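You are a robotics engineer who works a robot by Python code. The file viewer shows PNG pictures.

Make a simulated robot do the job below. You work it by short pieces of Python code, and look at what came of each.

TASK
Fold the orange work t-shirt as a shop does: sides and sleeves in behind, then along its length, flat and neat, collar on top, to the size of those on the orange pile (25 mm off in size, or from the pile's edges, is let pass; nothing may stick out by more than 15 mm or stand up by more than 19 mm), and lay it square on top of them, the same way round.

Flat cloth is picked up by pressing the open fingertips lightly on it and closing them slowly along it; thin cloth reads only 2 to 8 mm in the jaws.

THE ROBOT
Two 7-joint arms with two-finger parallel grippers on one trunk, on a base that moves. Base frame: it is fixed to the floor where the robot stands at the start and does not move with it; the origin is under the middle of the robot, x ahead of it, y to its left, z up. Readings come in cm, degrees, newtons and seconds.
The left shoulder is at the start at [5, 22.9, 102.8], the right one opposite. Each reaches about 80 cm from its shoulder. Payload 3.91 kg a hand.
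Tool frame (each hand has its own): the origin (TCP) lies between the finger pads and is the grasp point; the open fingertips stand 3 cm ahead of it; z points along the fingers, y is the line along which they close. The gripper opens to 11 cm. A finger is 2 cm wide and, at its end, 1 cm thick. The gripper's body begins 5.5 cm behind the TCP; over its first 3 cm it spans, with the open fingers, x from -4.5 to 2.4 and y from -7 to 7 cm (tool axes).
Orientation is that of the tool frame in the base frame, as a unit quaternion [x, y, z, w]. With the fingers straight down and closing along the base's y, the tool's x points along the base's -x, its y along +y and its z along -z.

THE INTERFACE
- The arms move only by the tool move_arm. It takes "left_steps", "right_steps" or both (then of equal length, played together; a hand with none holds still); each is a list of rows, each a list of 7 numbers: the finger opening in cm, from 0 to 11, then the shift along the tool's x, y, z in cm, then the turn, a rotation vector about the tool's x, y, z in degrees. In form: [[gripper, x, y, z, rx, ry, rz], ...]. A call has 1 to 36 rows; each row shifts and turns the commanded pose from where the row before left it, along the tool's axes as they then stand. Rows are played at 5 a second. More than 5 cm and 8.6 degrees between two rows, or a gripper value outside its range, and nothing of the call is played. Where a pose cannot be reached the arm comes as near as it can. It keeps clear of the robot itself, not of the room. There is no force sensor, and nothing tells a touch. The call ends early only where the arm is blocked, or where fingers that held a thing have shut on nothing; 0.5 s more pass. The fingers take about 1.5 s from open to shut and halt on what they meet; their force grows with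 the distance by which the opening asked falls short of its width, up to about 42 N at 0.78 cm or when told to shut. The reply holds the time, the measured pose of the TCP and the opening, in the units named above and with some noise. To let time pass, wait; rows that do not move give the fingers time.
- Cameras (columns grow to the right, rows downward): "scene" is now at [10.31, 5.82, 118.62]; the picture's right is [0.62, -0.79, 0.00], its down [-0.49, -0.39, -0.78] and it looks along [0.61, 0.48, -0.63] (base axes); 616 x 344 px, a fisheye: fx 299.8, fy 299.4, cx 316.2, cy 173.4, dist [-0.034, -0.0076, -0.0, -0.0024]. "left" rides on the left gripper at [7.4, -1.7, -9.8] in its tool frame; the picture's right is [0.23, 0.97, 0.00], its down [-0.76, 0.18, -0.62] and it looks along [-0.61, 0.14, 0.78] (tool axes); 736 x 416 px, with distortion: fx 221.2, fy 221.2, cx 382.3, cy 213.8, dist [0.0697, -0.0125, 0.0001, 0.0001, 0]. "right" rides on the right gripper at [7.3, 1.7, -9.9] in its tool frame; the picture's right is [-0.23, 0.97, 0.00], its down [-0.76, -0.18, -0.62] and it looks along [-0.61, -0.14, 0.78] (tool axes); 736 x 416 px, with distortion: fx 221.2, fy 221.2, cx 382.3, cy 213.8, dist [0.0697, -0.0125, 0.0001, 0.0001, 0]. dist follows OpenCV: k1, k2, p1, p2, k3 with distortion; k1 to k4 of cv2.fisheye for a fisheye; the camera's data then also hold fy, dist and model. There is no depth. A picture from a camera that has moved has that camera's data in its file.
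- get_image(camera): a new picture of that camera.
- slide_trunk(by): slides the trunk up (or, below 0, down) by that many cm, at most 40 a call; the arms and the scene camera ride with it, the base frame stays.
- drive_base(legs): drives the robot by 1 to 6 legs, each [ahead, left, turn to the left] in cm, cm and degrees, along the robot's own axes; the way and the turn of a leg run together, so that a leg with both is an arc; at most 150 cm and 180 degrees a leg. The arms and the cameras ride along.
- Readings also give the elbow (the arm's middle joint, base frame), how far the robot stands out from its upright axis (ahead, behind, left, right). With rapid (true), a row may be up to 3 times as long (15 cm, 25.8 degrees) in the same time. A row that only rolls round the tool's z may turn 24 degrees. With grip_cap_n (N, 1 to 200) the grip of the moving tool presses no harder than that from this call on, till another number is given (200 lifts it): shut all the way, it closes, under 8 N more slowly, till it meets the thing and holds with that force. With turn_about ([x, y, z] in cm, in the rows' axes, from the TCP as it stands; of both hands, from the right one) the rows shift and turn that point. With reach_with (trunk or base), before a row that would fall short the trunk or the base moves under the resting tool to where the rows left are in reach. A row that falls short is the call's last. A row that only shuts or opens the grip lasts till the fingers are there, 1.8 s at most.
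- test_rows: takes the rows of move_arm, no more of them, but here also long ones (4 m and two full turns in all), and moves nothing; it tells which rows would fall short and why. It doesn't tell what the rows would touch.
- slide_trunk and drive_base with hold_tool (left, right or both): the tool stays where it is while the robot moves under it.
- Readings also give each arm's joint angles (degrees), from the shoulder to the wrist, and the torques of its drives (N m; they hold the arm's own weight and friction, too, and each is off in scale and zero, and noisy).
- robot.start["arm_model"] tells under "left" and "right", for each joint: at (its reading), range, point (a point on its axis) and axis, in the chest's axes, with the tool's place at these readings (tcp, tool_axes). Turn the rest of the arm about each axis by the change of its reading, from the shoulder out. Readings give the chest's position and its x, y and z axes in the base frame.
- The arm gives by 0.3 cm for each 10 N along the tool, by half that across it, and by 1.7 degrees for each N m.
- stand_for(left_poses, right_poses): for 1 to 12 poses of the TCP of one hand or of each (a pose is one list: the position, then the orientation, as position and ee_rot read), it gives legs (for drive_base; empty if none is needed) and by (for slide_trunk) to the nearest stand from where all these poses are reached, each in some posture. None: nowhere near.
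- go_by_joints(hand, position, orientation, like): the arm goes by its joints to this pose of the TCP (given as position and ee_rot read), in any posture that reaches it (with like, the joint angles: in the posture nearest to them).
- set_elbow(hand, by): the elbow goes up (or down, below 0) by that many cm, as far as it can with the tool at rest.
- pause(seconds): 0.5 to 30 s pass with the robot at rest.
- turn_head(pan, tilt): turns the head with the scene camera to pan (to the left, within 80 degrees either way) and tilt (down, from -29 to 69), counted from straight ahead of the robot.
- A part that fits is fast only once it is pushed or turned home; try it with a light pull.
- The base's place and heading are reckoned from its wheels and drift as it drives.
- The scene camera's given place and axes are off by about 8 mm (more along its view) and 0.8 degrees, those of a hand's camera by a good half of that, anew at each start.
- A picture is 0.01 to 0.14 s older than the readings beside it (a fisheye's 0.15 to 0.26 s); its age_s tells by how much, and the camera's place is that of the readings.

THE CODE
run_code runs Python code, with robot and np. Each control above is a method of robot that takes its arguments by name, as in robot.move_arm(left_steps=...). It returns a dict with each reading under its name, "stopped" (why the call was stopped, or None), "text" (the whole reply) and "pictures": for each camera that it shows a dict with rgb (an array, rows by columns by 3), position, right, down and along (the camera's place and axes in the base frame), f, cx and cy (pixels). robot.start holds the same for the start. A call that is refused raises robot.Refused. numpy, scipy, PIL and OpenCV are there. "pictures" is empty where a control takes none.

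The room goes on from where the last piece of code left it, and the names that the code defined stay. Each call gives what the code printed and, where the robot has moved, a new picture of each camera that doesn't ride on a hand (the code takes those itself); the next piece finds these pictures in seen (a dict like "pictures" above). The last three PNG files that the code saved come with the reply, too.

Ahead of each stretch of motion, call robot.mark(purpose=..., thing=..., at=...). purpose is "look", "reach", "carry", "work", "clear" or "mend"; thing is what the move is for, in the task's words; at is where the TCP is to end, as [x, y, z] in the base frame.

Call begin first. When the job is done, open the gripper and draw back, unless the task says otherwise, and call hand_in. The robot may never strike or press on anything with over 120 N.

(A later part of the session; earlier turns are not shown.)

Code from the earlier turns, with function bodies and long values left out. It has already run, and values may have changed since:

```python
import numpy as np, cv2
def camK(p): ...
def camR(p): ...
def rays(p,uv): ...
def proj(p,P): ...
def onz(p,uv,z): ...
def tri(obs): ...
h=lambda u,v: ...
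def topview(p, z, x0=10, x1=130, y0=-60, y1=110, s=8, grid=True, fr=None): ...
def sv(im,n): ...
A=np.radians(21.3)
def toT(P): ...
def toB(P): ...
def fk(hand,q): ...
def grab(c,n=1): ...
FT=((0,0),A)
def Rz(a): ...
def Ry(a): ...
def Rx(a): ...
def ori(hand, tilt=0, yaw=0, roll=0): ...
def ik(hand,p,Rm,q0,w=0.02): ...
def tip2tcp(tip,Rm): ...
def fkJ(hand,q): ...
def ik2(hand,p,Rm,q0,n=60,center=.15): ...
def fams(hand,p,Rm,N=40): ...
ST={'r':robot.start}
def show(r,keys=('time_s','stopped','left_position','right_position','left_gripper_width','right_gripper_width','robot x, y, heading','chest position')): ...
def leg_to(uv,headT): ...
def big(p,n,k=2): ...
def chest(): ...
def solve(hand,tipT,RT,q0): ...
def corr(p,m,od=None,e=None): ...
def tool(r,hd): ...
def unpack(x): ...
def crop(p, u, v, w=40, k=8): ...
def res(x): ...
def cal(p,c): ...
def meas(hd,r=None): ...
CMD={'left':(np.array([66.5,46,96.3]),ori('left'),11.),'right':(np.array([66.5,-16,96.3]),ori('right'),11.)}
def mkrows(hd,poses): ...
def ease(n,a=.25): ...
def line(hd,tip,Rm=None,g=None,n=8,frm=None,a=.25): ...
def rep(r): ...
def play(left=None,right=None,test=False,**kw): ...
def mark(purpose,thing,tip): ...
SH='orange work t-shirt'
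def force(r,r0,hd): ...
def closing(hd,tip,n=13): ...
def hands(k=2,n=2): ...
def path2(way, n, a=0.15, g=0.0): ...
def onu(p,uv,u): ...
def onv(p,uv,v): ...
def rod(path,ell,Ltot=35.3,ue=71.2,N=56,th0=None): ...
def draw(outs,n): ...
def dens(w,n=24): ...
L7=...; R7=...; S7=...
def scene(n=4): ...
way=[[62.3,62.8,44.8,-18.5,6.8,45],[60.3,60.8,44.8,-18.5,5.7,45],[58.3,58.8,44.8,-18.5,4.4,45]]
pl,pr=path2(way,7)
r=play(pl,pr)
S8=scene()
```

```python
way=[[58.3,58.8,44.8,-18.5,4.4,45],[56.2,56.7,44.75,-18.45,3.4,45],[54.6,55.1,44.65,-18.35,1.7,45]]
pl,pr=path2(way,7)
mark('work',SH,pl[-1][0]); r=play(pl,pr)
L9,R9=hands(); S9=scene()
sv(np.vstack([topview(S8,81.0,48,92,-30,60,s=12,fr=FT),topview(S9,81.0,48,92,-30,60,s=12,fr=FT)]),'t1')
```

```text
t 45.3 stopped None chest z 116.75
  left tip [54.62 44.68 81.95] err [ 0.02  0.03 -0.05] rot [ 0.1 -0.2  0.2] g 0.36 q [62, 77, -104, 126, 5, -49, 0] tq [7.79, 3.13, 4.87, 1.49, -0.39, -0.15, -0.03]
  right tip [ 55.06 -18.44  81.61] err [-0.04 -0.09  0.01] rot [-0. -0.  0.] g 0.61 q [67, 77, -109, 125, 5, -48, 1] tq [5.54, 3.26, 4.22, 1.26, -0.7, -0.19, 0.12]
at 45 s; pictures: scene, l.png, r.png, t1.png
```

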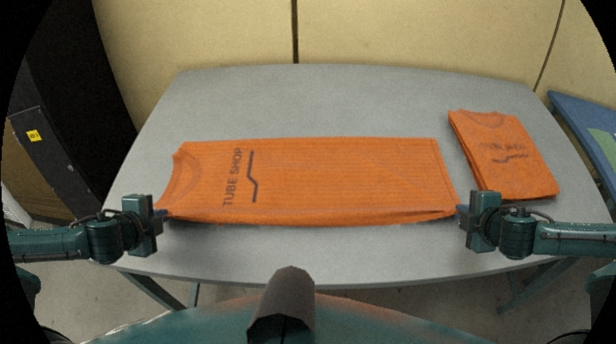

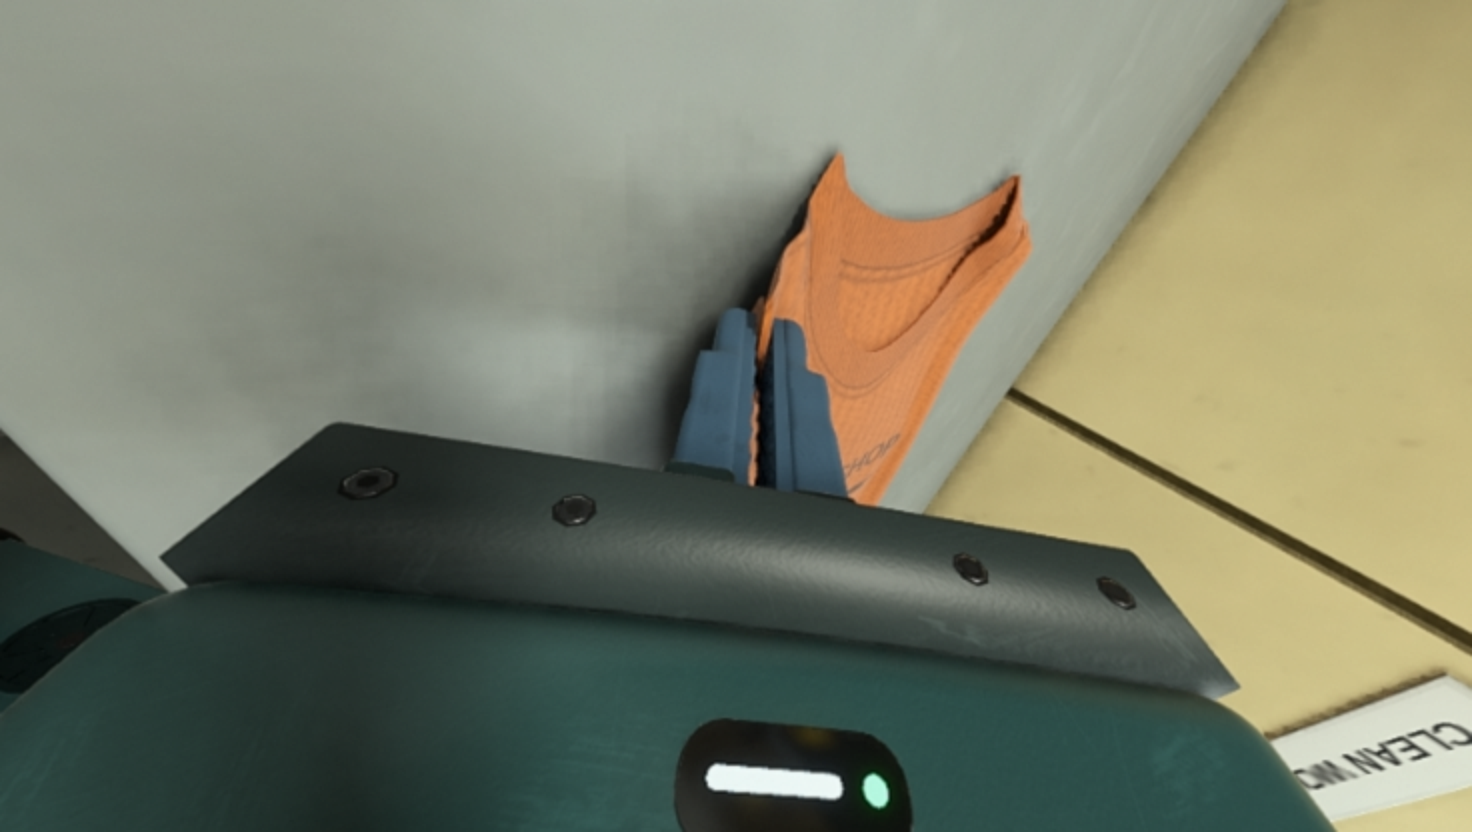

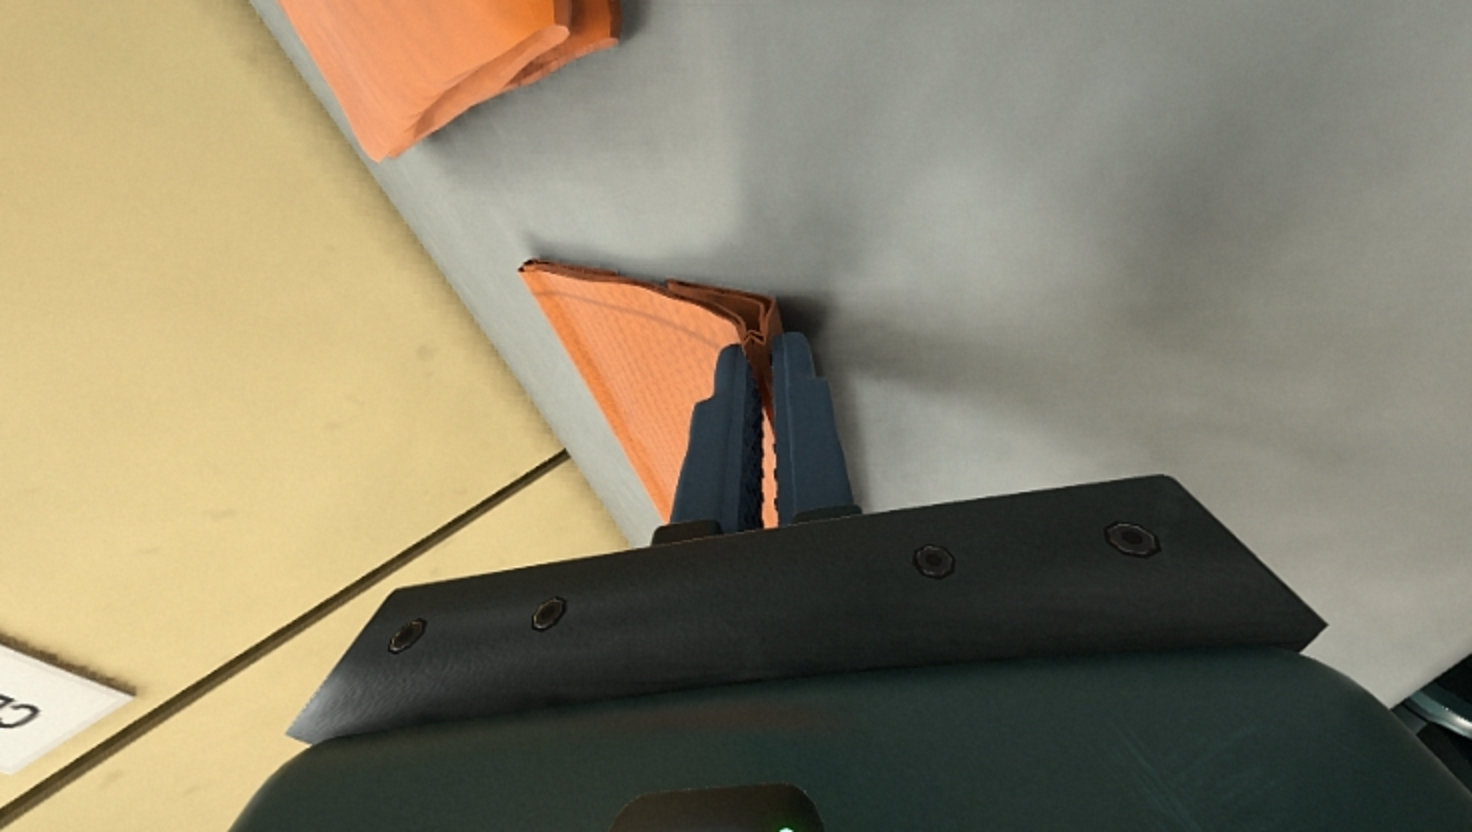

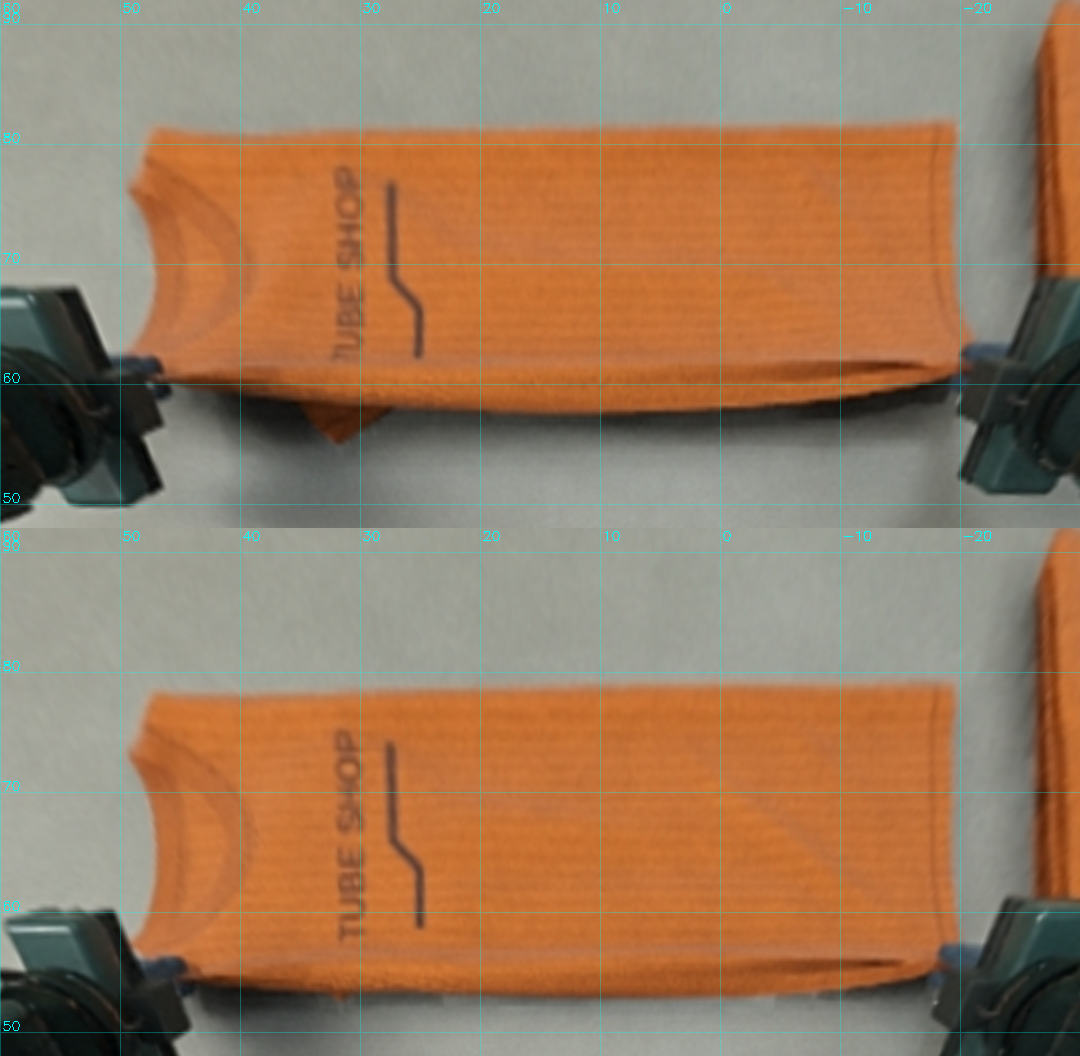

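```python
def release(hd,back,up,g=2.3):
    t,Rm,_=CMD[hd]; b=np.array(back,float)
    out=[(t+[0,0,.1],Rm,1.4),(t+b*.08+[0,0,.25],Rm,g),(t+b*.3+[0,0,.4],Rm,g),(t+b*.62+[0,0,.7],Rm,g),(t+b*.9+[0,0,1.6],Rm,g)]
    return out+line(hd,t+b+up,ori(hd,20),5,n=7,frm=out[-1],a=.2)
pl=release('left',[-4.5,1,0],[2,-3,13]); pr=release('right',[-4.5,-1,0],[2,3,13])
r=play(pl,pr,test=True)
mark('clear',SH,pl[-1][0]); r=play(pl,pr)
L10,R10=hands(); S10=scene(8)
sv(topview(S10,80.9,45,85,-25,55,s=16,fr=FT),'t1')
```

```text
every row is in reach
t 49.6 stopped None chest z 117.09
  left tip [52.09 42.64 95.05] err [-0.01 -0.01  0.05] rot [ 0.1  0.1 -0.1] g 5.11 q [83, 76, -85, 131, 71, -78, -34] tq [8.6, 0.83, 5.47, -0.07, -0.21, 0.23, -0.04]
  right tip [ 52.6 -16.4  94.5] err [ 0.   -0.05 -0.1 ] rot [-0.   0.2  0.2] g 5.11 q [88, 76, -92, 130, 71, -76, -34] tq [6.64, 0.63, 5.05, 0.01, -0.5, 0.18, 0.11]
at 50 s; pictures: scene, l.png, r.png, t1.png
```

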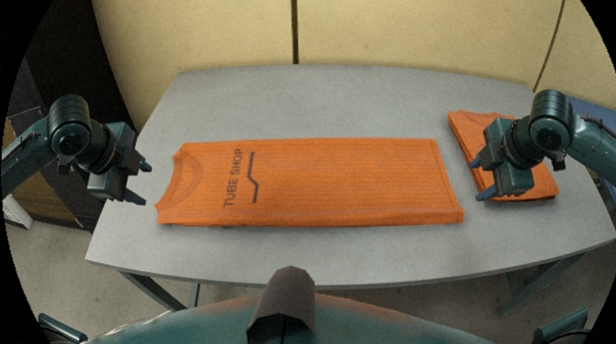

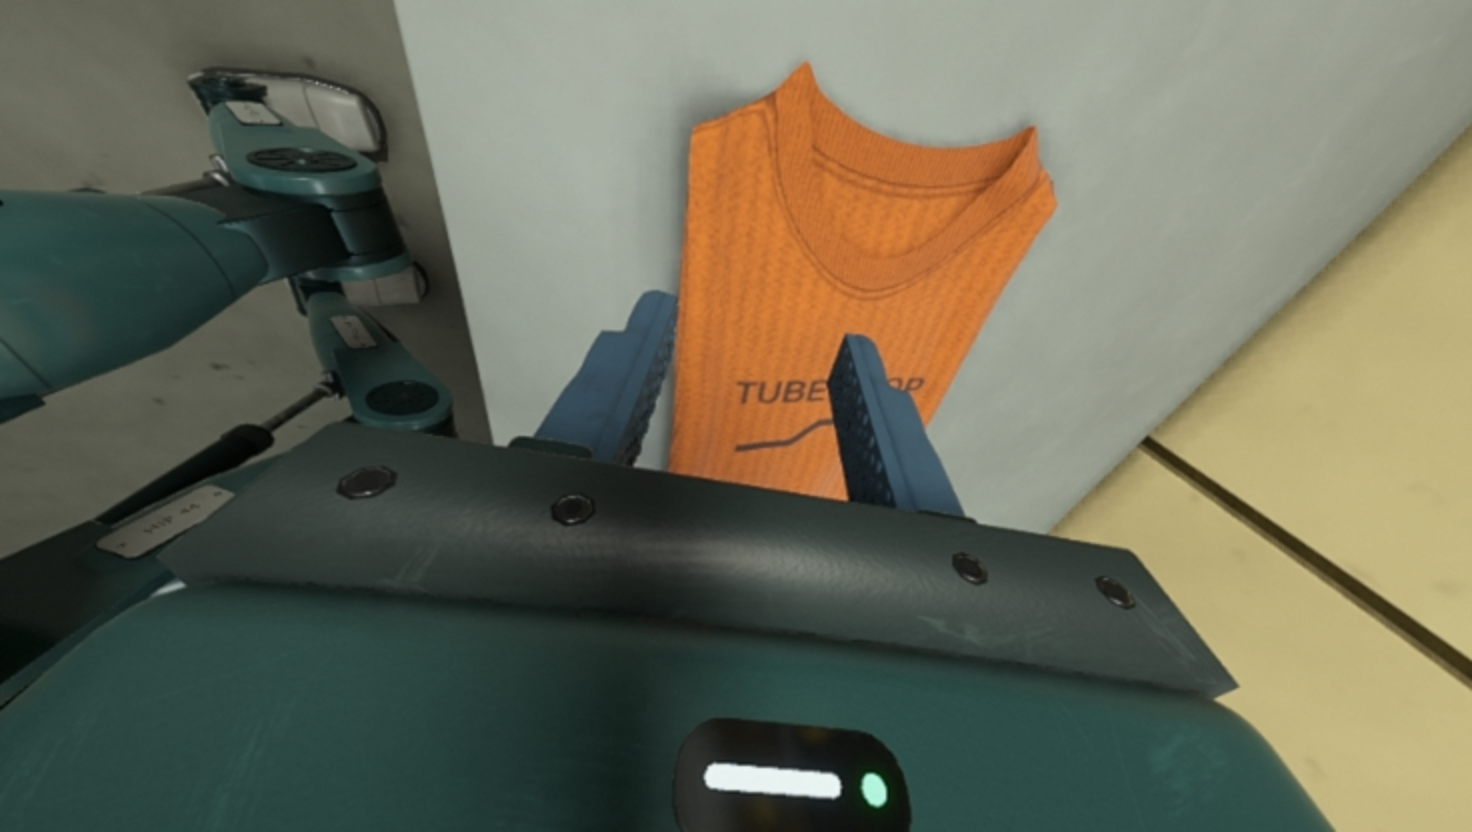

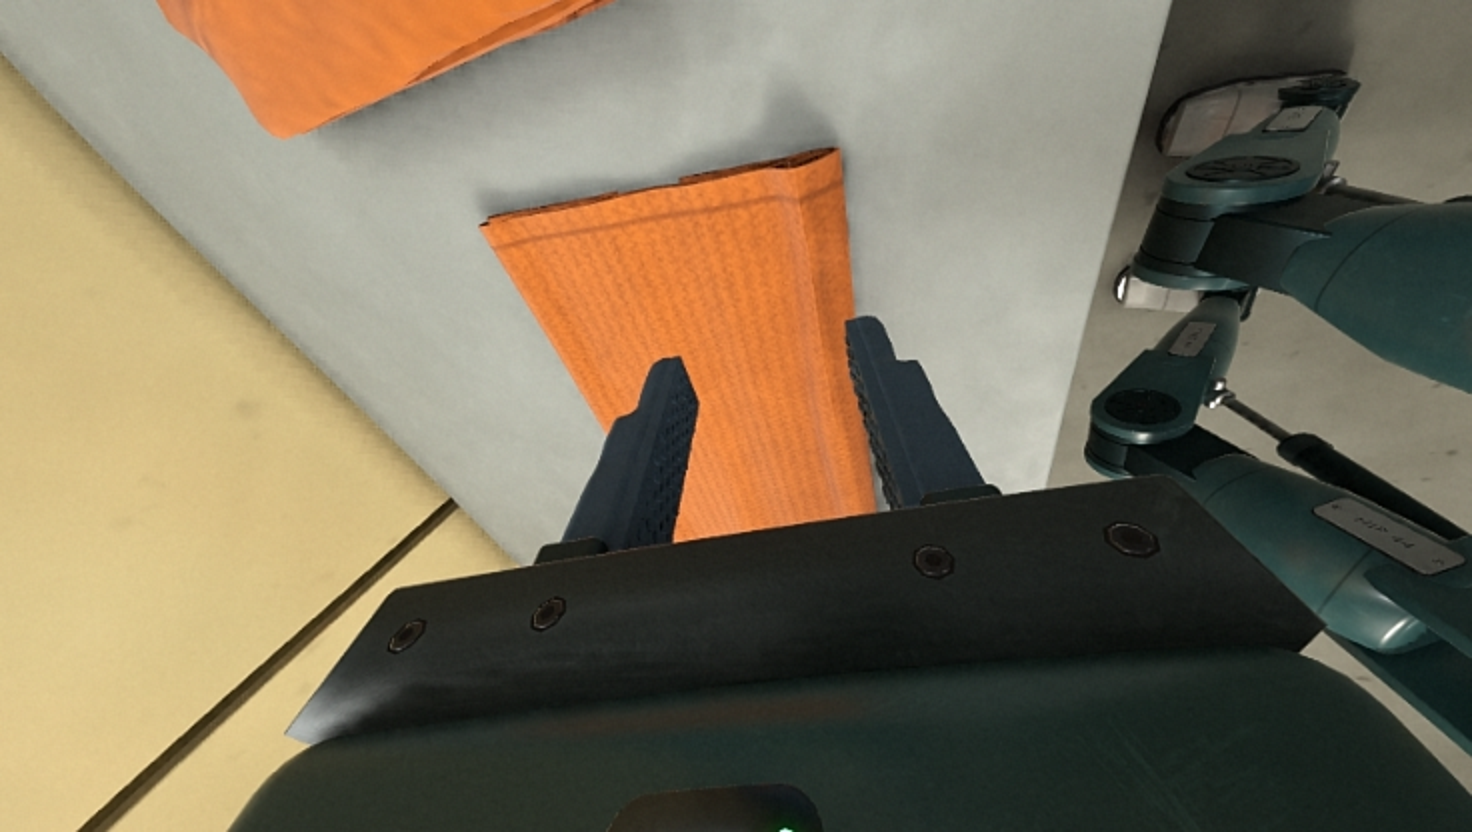

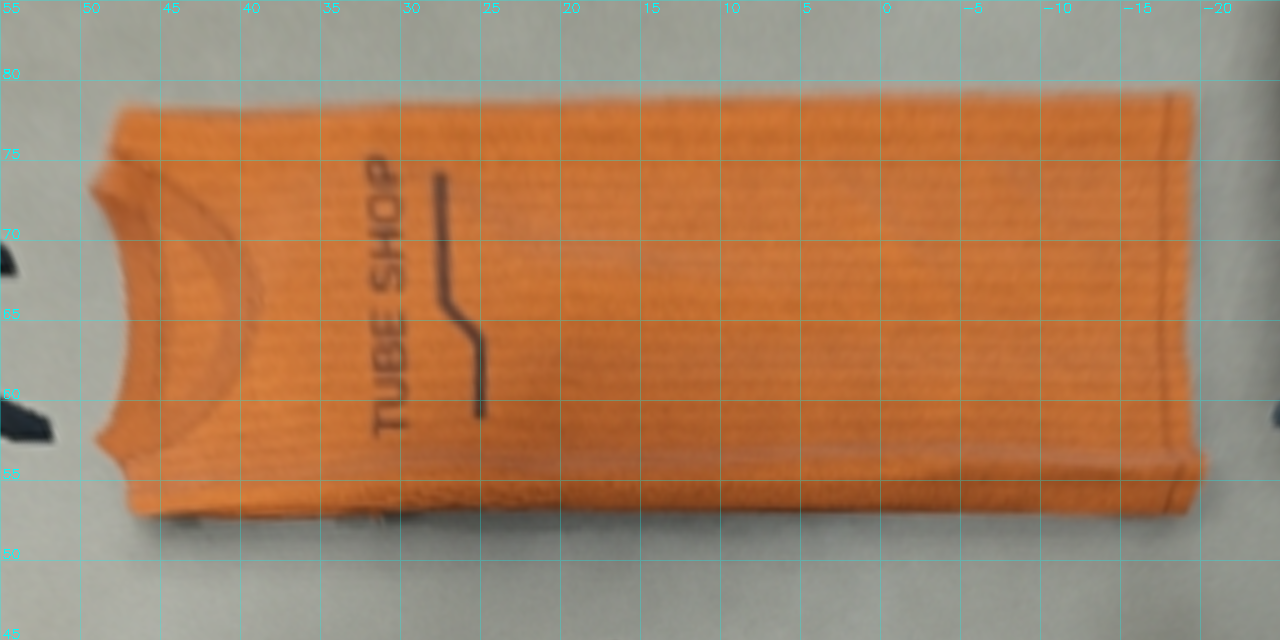

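```python
big(S10,'s',3)
sv(np.hstack([crop(R10,780,190,90),crop(R10,540,230,90)]),'f')
print('hem near',toT(tri([(S10,h(927,443)),(R10,h(838,149))])[0]))
print('hem ridge',tri([(S10,h(928,419)),(R10,h(792,170))])[1],toT(tri([(S10,h(928,419)),(R10,h(792,170))])[0]))
print(onv(R10,[h(838,149),h(815,158),h(792,170),h(775,168),h(740,174),h(680,185),h(480,226)],-19.6))
for a,b in [((312,411),(807,62)),((345,313),(1033,126)),((318,446),(693,128)),((365,285),(1057,203))]:
    X_,e_=tri([(S10,h(*a)),(L10,h(*b))]); print(toT(X_),e_)
```

```text
hem near [ 53.08 -19.67  80.56]
hem ridge [0.17, 0.17] [ 54.92 -19.53  82.47]
[[ 53.16 -19.6   79.58]
 [ 54.08 -19.6   80.68]
 [ 54.75 -19.6   82.48]
 [ 56.07 -19.6   81.13]
 [ 58.16 -19.6   80.86]
 [ 62.02 -19.6   80.68]
 [ 76.12 -19.6   82.74]]
[58.68 49.71 79.21] [0.09, 0.09]
[73.85 49.75 80.32] [0.17, 0.17]
[52.89 46.14 80.8 ] [0.03, 0.03]
[76.02 46.45 83.13] [0.15, 0.15]
at 50 s; pictures: s.png, f.png
```

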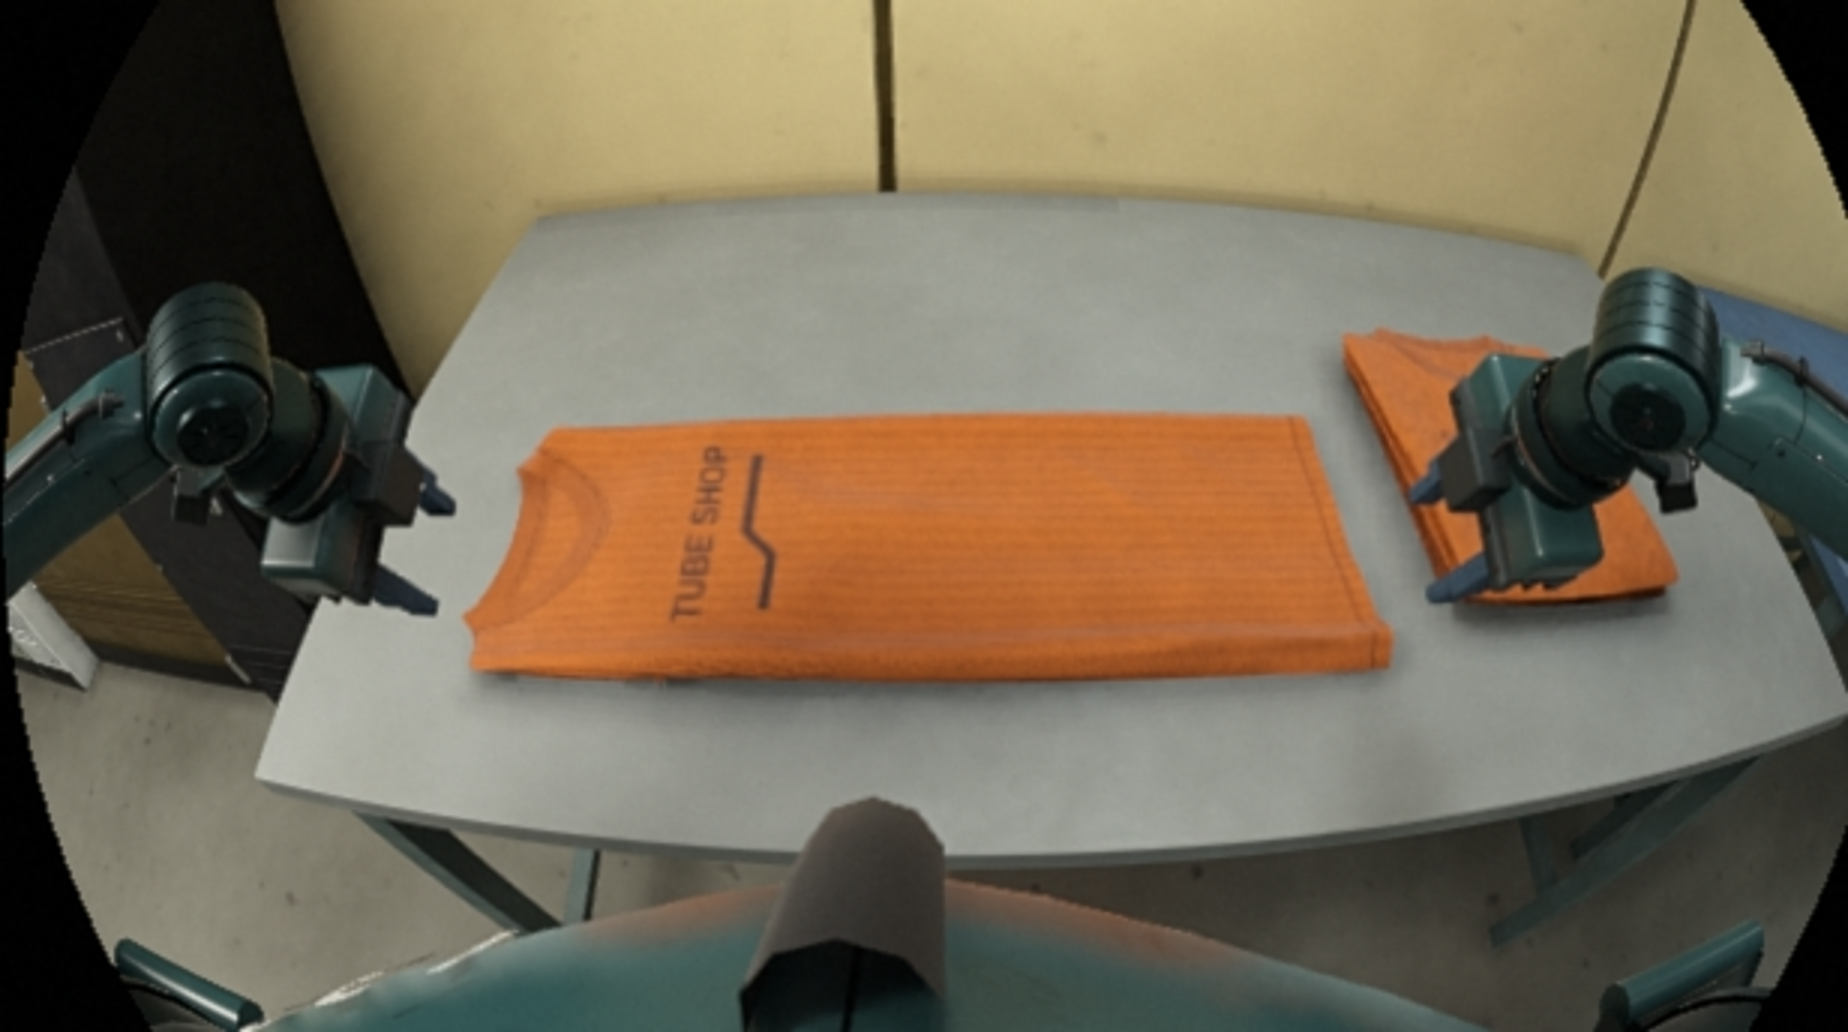

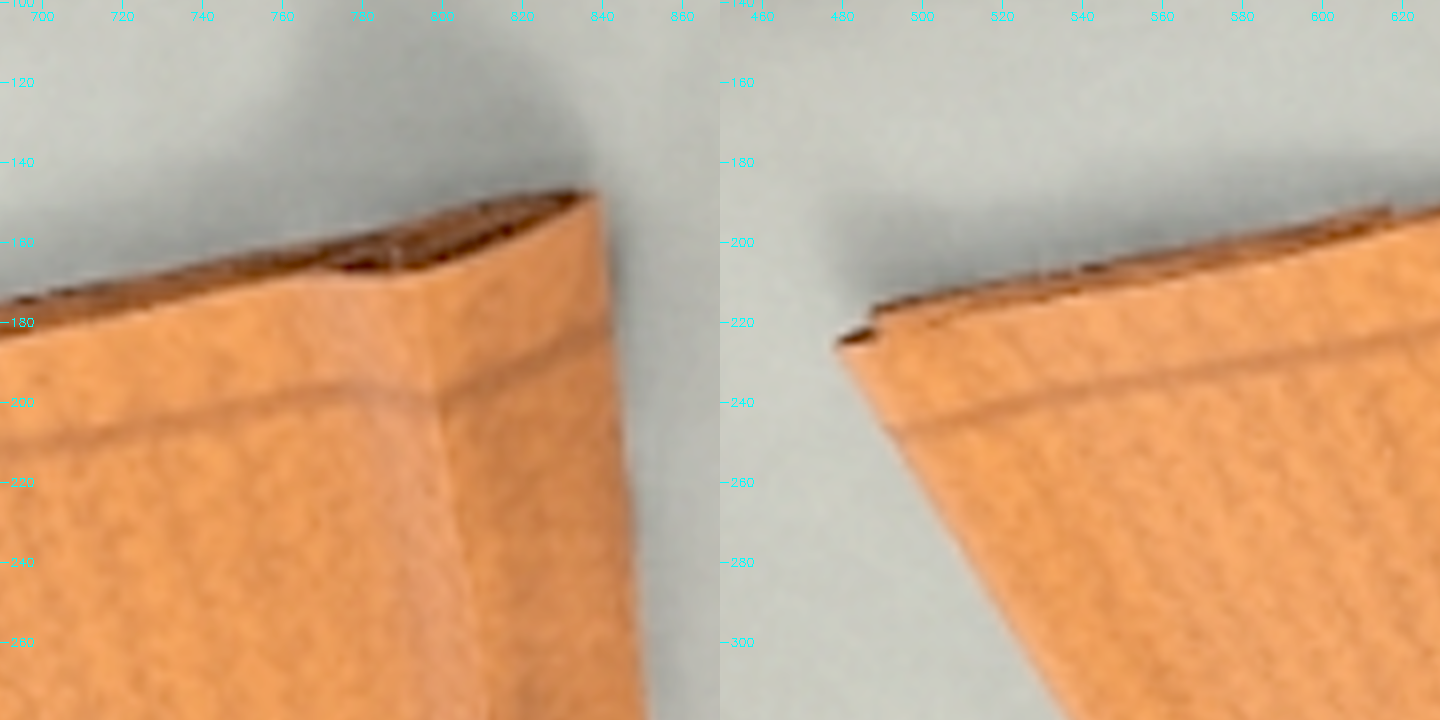

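```python
for a,b in [((384,205),(1087,445)),((453,415),(1140,240))]:
    X_,e_=tri([(L10,h(*a)),(R10,h(*b))]); print('knee',toT(X_),e_)
def solve_at(hand,tipT,RT,q0,base,head,cz=116.8):
    Rc=Rz(head); c=np.array([base[0],base[1],cz]); return ik2(hand,Rc.T@(tip2tcp(tipT,RT)-c),Rc.T@RT,q0,n=40)
HW=10.5
def pair(c,yaw,tilt,hw=HW):
    return [(np.array(c,float)+Rz(yaw)@[0,hw*s,0],ori(hd,tilt,yaw)) for hd,s in (('left',1),('right',-1))]
for base,head in [((13,8),30),((13,4),35)]:
    print(base,head)
    qs=[ST['r']['left_joint angles'],ST['r']['right_joint angles']]
    for c,yaw,tilt in [((65.7,14.2,95),90,0),((65.7,14.2,80),90,0),((65.7,14.2,100),90,0),((65.7,14.2,115),90,0),((63,20,119),60,15),((60,30,120),head,30)]:
        for i,(hd,(t,Rm)) in enumerate(zip(['left','right'],pair(c,yaw,tilt))):
            qs[i],e,m,el=solve_at(hd,t,Rm,qs[i],base,head); print('  ',hd,c,yaw,np.round(qs[i]),round(e,2),round(m),np.round(el))
print(ST['r']['stands out'])
```

```text
knee [30.24 28.97 45.99] [0.68, 0.68]
knee [30.76  0.28 44.65] [0.69, 0.69]
(13, 8) 30
   left (65.7, 14.2, 95) 90 [ 94. -13. -95.  71.  96. -86.  54.] 0.0 10 [35. 14.  2.]
   right (65.7, 14.2, 95) 90 [  95.   36.  -98.   68.   96.  -86. -119.] 0.0 29 [ 31. -40.   2.]
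   left (65.7, 14.2, 80) 90 [ 72. -15. -97.  64.  76. -80.  51.] 0.0 8 [33. 13. -9.]
   right (65.7, 14.2, 80) 90 [  78.   33.  -96.   59.   87.  -73. -122.] 0.0 42 [ 32. -38.  -6.]
   left (65.7, 14.2, 100) 90 [103. -13. -95.  70. 104. -87.  53.] 0.0 10 [34. 14.  6.]
   right (65.7, 14.2, 100) 90 [ 102.   36. -101.   67.  100.  -90. -120.] 0.0 25 [ 31. -39.   5.]
   left (65.7, 14.2, 115) 90 [123. -16. -94.  56. 123. -97.  44.] 0.0 7 [30. 12. 16.]
   right (65.7, 14.2, 115) 90 [ 119.   27. -110.   52.  114. -102. -128.] 0.0 13 [ 30. -35.  13.]
   left (63, 20, 119) 60 [ 132.   -3. -100.   71.  119.  -96.   10.] 0.0 19 [28. 19. 20.]
   right (63, 20, 119) 60 [ 125.   41. -103.   76.  112.  -92.  -85.] 0.0 23 [ 25. -42.  14.]
   left (60, 30, 120) 30 [128.  23. -99.  92.  98. -84. -22.] 0.0 31 [28. 33. 18.]
   right (60, 30, 120) 30 [129.  37. -99.  99.  96. -85. -29.] 0.0 30 [ 25. -40.  16.]
(13, 4) 35
   left (65.7, 14.2, 95) 90 [ 94. -14. -95.  69.  96. -86.  48.] 0.0 9 [35. 14.  2.]
   right (65.7, 14.2, 95) 90 [  95.   38.  -98.   68.   96.  -86. -116.] 0.0 29 [ 30. -41.   2.]
   left (65.7, 14.2, 80) 90 [ 72. -15. -97.  61.  76. -80.  44.] 0.0 8 [33. 13. -9.]
   right (65.7, 14.2, 80) 90 [  77.   34.  -96.   60.   88.  -73. -119.] 0.0 42 [ 31. -39.  -6.]
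   left (65.7, 14.2, 100) 90 [102. -14. -95.  68. 104. -87.  46.] 0.0 9 [34. 13.  6.]
   right (65.7, 14.2, 100) 90 [ 102.   38. -101.   67.  100.  -90. -117.] 0.0 25 [ 30. -40.   5.]
   left (65.7, 14.2, 115) 90 [122. -17. -94.  54. 123. -97.  37.] 0.0 6 [30. 12. 15.]
   right (65.7, 14.2, 115) 90 [ 120.   29. -111.   52.  114. -102. -125.] 0.0 13 [ 30. -36.  13.]
   left (63, 20, 119) 60 [ 130.   -4. -100.   68.  117.  -96.    3.] 0.0 19 [29. 19. 20.]
   right (63, 20, 119) 60 [ 126.   42. -103.   76.  111.  -92.  -81.] 0.0 23 [ 25. -42.  14.]
   left (60, 30, 120) 35 [127.  19. -99.  87.  97. -84. -24.] 0.0 31 [29. 31. 18.]
   right (60, 30, 120) 35 [128.  37. -99.  95.  96. -85. -33.] 0.0 30 [ 26. -40.  15.]
[45.0, 30.0, 59.0, 59.0]
at 50 s; pictures: none, as the robot has not moved
```

```python
for base,head in [((16.5,6),24),((16.5,3),24),((16.5,6),18),((16,4),28)]:
    print(base,head)
    qs=[ST['r']['left_joint angles'],ST['r']['right_joint angles']]
    for c,yaw,tilt in [((65.7,14.2,80),90,0),((65.7,14.2,114),90,0),((64,16,119),60,15)]:
        for i,(hd,(t,Rm)) in enumerate(zip(['left','right'],pair(c,yaw,tilt))):
            qs[i],e,m,el=solve_at(hd,t,Rm,qs[i],base,head); print('  ',hd,c,yaw,np.round(qs[i]),round(e,2),round(m),np.round(el))
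```

```text
(16.5, 6) 24
   left (65.7, 14.2, 80) 90 [ 72.   0. -96.  83.  72. -82.  61.] 0.0 23 [ 34.  21. -10.]
   right (65.7, 14.2, 80) 90 [  77.   22.  -96.   58.   85.  -75. -119.] 0.0 40 [ 34. -33.  -7.]
   left (65.7, 14.2, 114) 90 [123.  -0. -94.  79. 123. -93.  55.] 0.0 22 [31. 21. 17.]
   right (65.7, 14.2, 114) 90 [ 117.   18. -106.   52.  115. -100. -124.] 0.0 15 [ 32. -31.  13.]
   left (64, 16, 119) 60 [ 135.    5. -101.   83.  121.  -96.   20.] 0.0 19 [27. 23. 22.]
   right (64, 16, 119) 60 [ 125.   37. -101.   78.  114.  -91.  -84.] 0.0 24 [ 27. -40.  15.]
(16.5, 3) 24
   left (65.7, 14.2, 80) 90 [ 72.   5. -96.  86.  73. -81.  59.] 0.0 28 [ 34.  24. -10.]
   right (65.7, 14.2, 80) 90 [  77.   16.  -95.   51.   86.  -75. -120.] 0.0 39 [ 35. -30.  -7.]
   left (65.7, 14.2, 114) 90 [123.   4. -95.  81. 123. -93.  52.] 0.0 22 [31. 23. 17.]
   right (65.7, 14.2, 114) 90 [ 115.   12. -105.   44.  114. -101. -125.] 0.0 14 [ 33. -27.  13.]
   left (64, 16, 119) 60 [ 135.    9. -102.   85.  120.  -96.   17.] 0.0 19 [27. 26. 22.]
   right (64, 16, 119) 60 [ 123.   32. -100.   74.  114.  -90.  -83.] 0.0 25 [ 28. -38.  15.]
(16.5, 6) 18
   left (65.7, 14.2, 80) 90 [ 72.   8. -96.  89.  72. -82.  66.] 0.0 31 [ 34.  25. -10.]
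   right (65.7, 14.2, 80) 90 [  77.   11.  -95.   47.   85.  -76. -125.] 0.0 34 [ 35. -27.  -7.]
   left (65.7, 14.2, 114) 90 [123.   7. -95.  85. 123. -92.  59.] 0.0 23 [31. 25. 17.]
   right (65.7, 14.2, 114) 90 [ 114.    6. -103.   39.  113. -102. -130.] 0.0 13 [ 34. -24.  12.]
   left (64, 16, 119) 60 [ 136.   11. -102.   89.  121.  -96.   24.] 0.0 19 [27. 27. 22.]
   right (64, 16, 119) 60 [122.  28. -99.  71. 114. -90. -88.] 0.0 25 [ 29. -36.  15.]
(16, 4) 28
   left (65.7, 14.2, 80) 90 [ 71.  -2. -96.  80.  73. -82.  56.] 0.0 21 [ 34.  20. -10.]
   right (65.7, 14.2, 80) 90 [  77.   25.  -96.   59.   86.  -74. -117.] 0.0 41 [ 33. -34.  -7.]
   left (65.7, 14.2, 114) 90 [122.  -3. -94.  75. 122. -93.  49.] 0.0 20 [31. 19. 16.]
   right (65.7, 14.2, 114) 90 [ 117.   21. -107.   53.  114. -100. -122.] 0.0 15 [ 32. -32.  13.]
   left (64, 16, 119) 60 [ 134.    2. -100.   79.  120.  -96.   15.] 0.0 19 [28. 22. 21.]
   right (64, 16, 119) 60 [ 125.   39. -102.   79.  113.  -91.  -82.] 0.0 24 [ 26. -41.  14.]
at 50 s; pictures: none, as the robot has not moved
```

```python
def drive(uv,head):
    c0,R0_=chest(); lg=leg_to(uv,head); print('leg',np.round(lg,1))
    r=robot.drive_base(legs=[lg]); ST['r']=r; c1,R1_=chest()
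    a=np.degrees(np.arctan2(R1_[1,0],R1_[0,0])-np.arctan2(R0_[1,0],R0_[0,0])); Q=Rz(a); c0=toT(c0); c1=toT(c1); c1[2]=c0[2]
    for hd in CMD:
        t,Rm,g=CMD[hd]; CMD[hd]=(c1+Q@(t-c0),Q@Rm,g)
    print('base',c1,r['robot x, y, heading'][2]-np.degrees(A)); rep(r); return r
mark('reach',SH,[55.3,14.2,88])
r=drive((16,5.5),25)
(tl,Rl),(tr,Rr)=pair((65.7,14.2,89),90,0)
pl=line('left',tl,Rl,4.7,n=16); pr=line('right',tr,Rr,4.7,n=16)
r=play(pl,pr,test=True)
if 'every row' in r['text']:
    r=play(pl,pr); L11,R11=hands(); S11=scene(6); big(S11,'s')
```

```text
leg [ 2.8 -8.7 24.9]
base [ 15.79   5.39 117.09] 25.2
t 51.6 stopped None chest z 117.09
  left tip [40.2  49.41 95.03] err [-0.01 -0.01  0.03] rot [ 0.   0.1 -0.1] g 5.11 q [83, 76, -85, 131, 71, -78, -34] tq [8.66, -0.12, 5.72, -0.47, -0.2, 0.13, 0.0]
  right tip [65.75 -3.88 94.55] err [ 0.07 -0.08 -0.05] rot [-0.3  0.1  0.2] g 5.11 q [88, 76, -92, 130, 71, -76, -34] tq [6.66, 1.12, 5.23, -0.2, -0.36, 0.12, 0.07]
every row is in reach
t 55.2 stopped None chest z 117.11
  left tip [55.06 14.15 88.94] err [-0.14 -0.05 -0.06] rot [ 0. -0.  0.] g 4.83 q [74, 0, -84, 87, 74, -95, 60] tq [13.96, -1.95, 6.01, 1.31, 0.01, 0.09, -0.02]
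  right tip [76.11 14.22 88.84] err [-0.09  0.02 -0.16] rot [-0.3  0.2  0.5] g 4.81 q [86, 26, -95, 63, 90, -83, -117] tq [14.77, 0.94, 5.09, -0.16, -0.19, 0.0, 0.06]
at 55 s; pictures: scene, l.png, r.png, s.png
```

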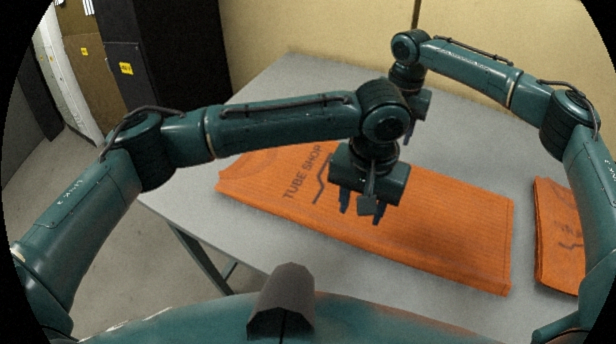

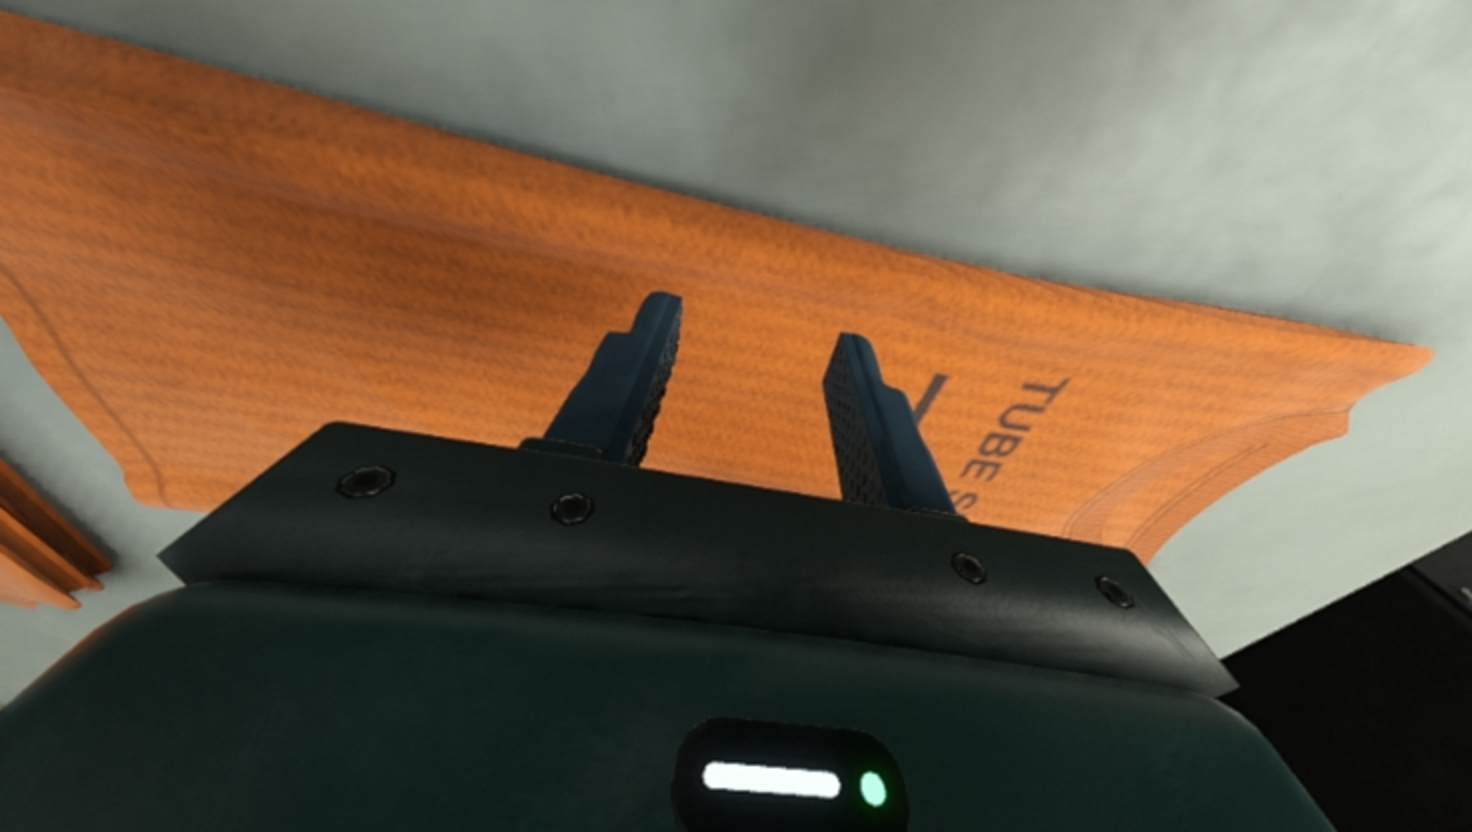

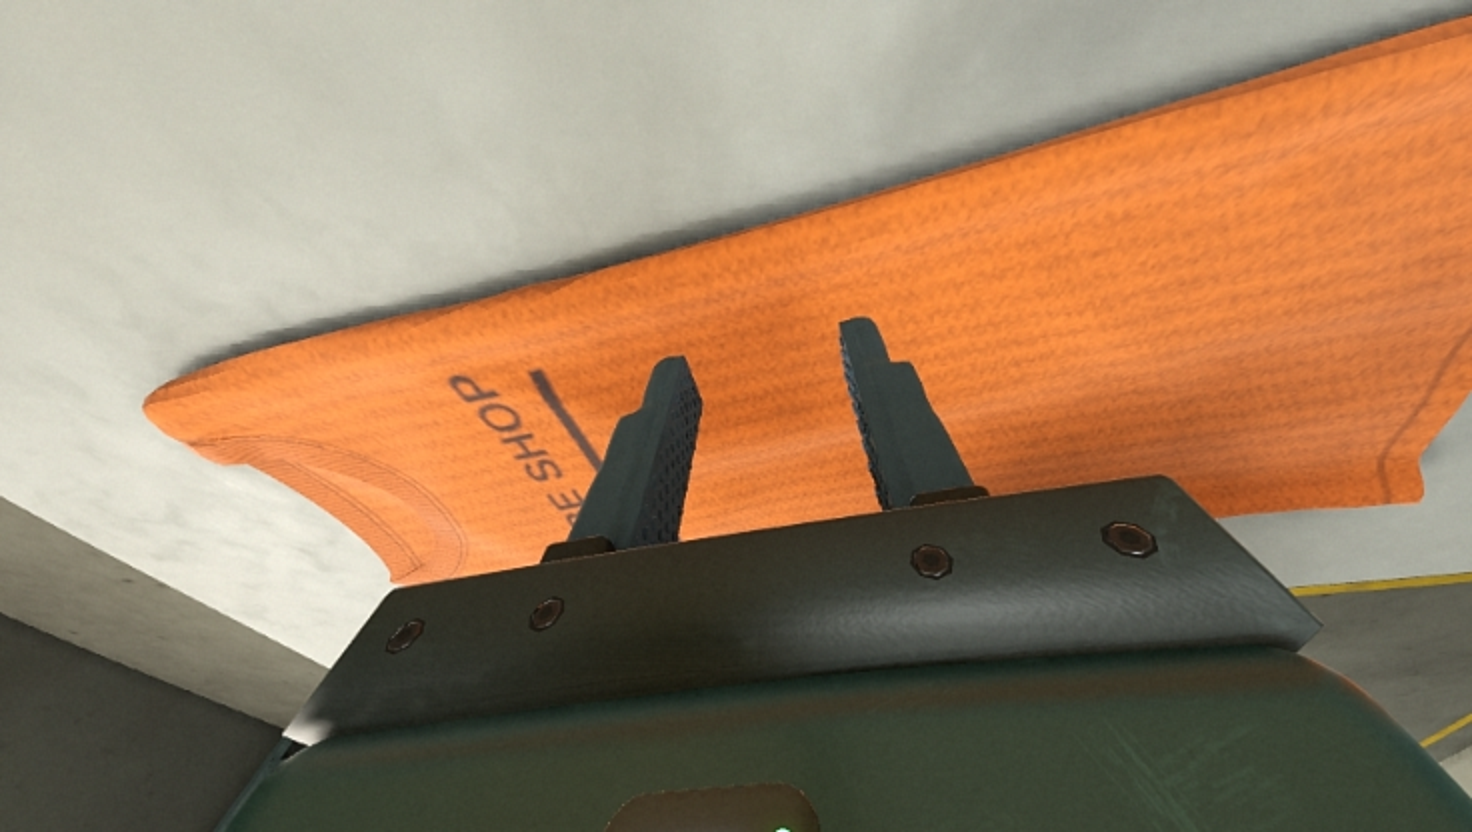

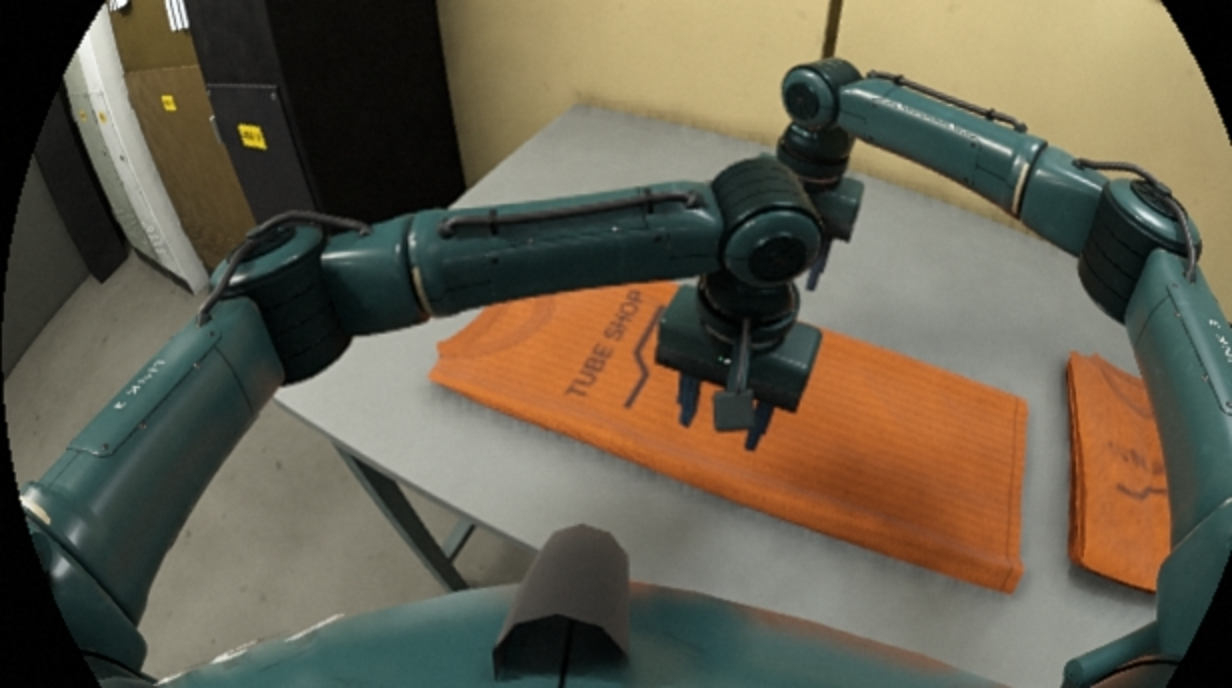

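```python
sv(np.vstack([topview(L11,80.8,48,84,-25,55,s=14,fr=FT),topview(R11,80.8,48,84,-25,55,s=14,fr=FT)]),'t1')
sv(topview(S11,80.8,36,96,-40,70,s=12,fr=FT),'t2')
for n,o in [('logo0',[(S11,h(628,406)),(L11,h(940,375))]),('near shoulder',[(S11,h(429,377)),(L11,h(1435,352))]),('collar near',[(S11,h(437,344)),(L11,h(1349,432)),(R11,h(392,581))]),('hem near',[(S11,h(1013,592)),(R11,h(1422,500))]),('hem far',[(S11,h(1027,402)),(L11,h(135,499))]),('logo1',[(S11,h(662,305)),(R11,h(536,371))])]:
    X_,e_=tri(o); print(n,toT(X_),e_)
print(toT(onz(S11,[h(275,396)],80.0)))
```

```text
logo0 [58.66 24.76 81.53] [0.03, 0.03]
near shoulder [52.53 45.94 81.86] [0.04, 0.04]
collar near [57.81 49.19 80.04] [0.3, 0.43, 0.72]
hem near [ 53.76 -20.22  81.48] [1.17, 1.17]
hem far [ 77.71 -18.99  81.83] [0.03, 0.03]
logo1 [73.83 27.17 80.99] [0.39, 0.39]
[[41.86 64.5  80.  ]]
at 55 s; pictures: t1.png, t2.png
```

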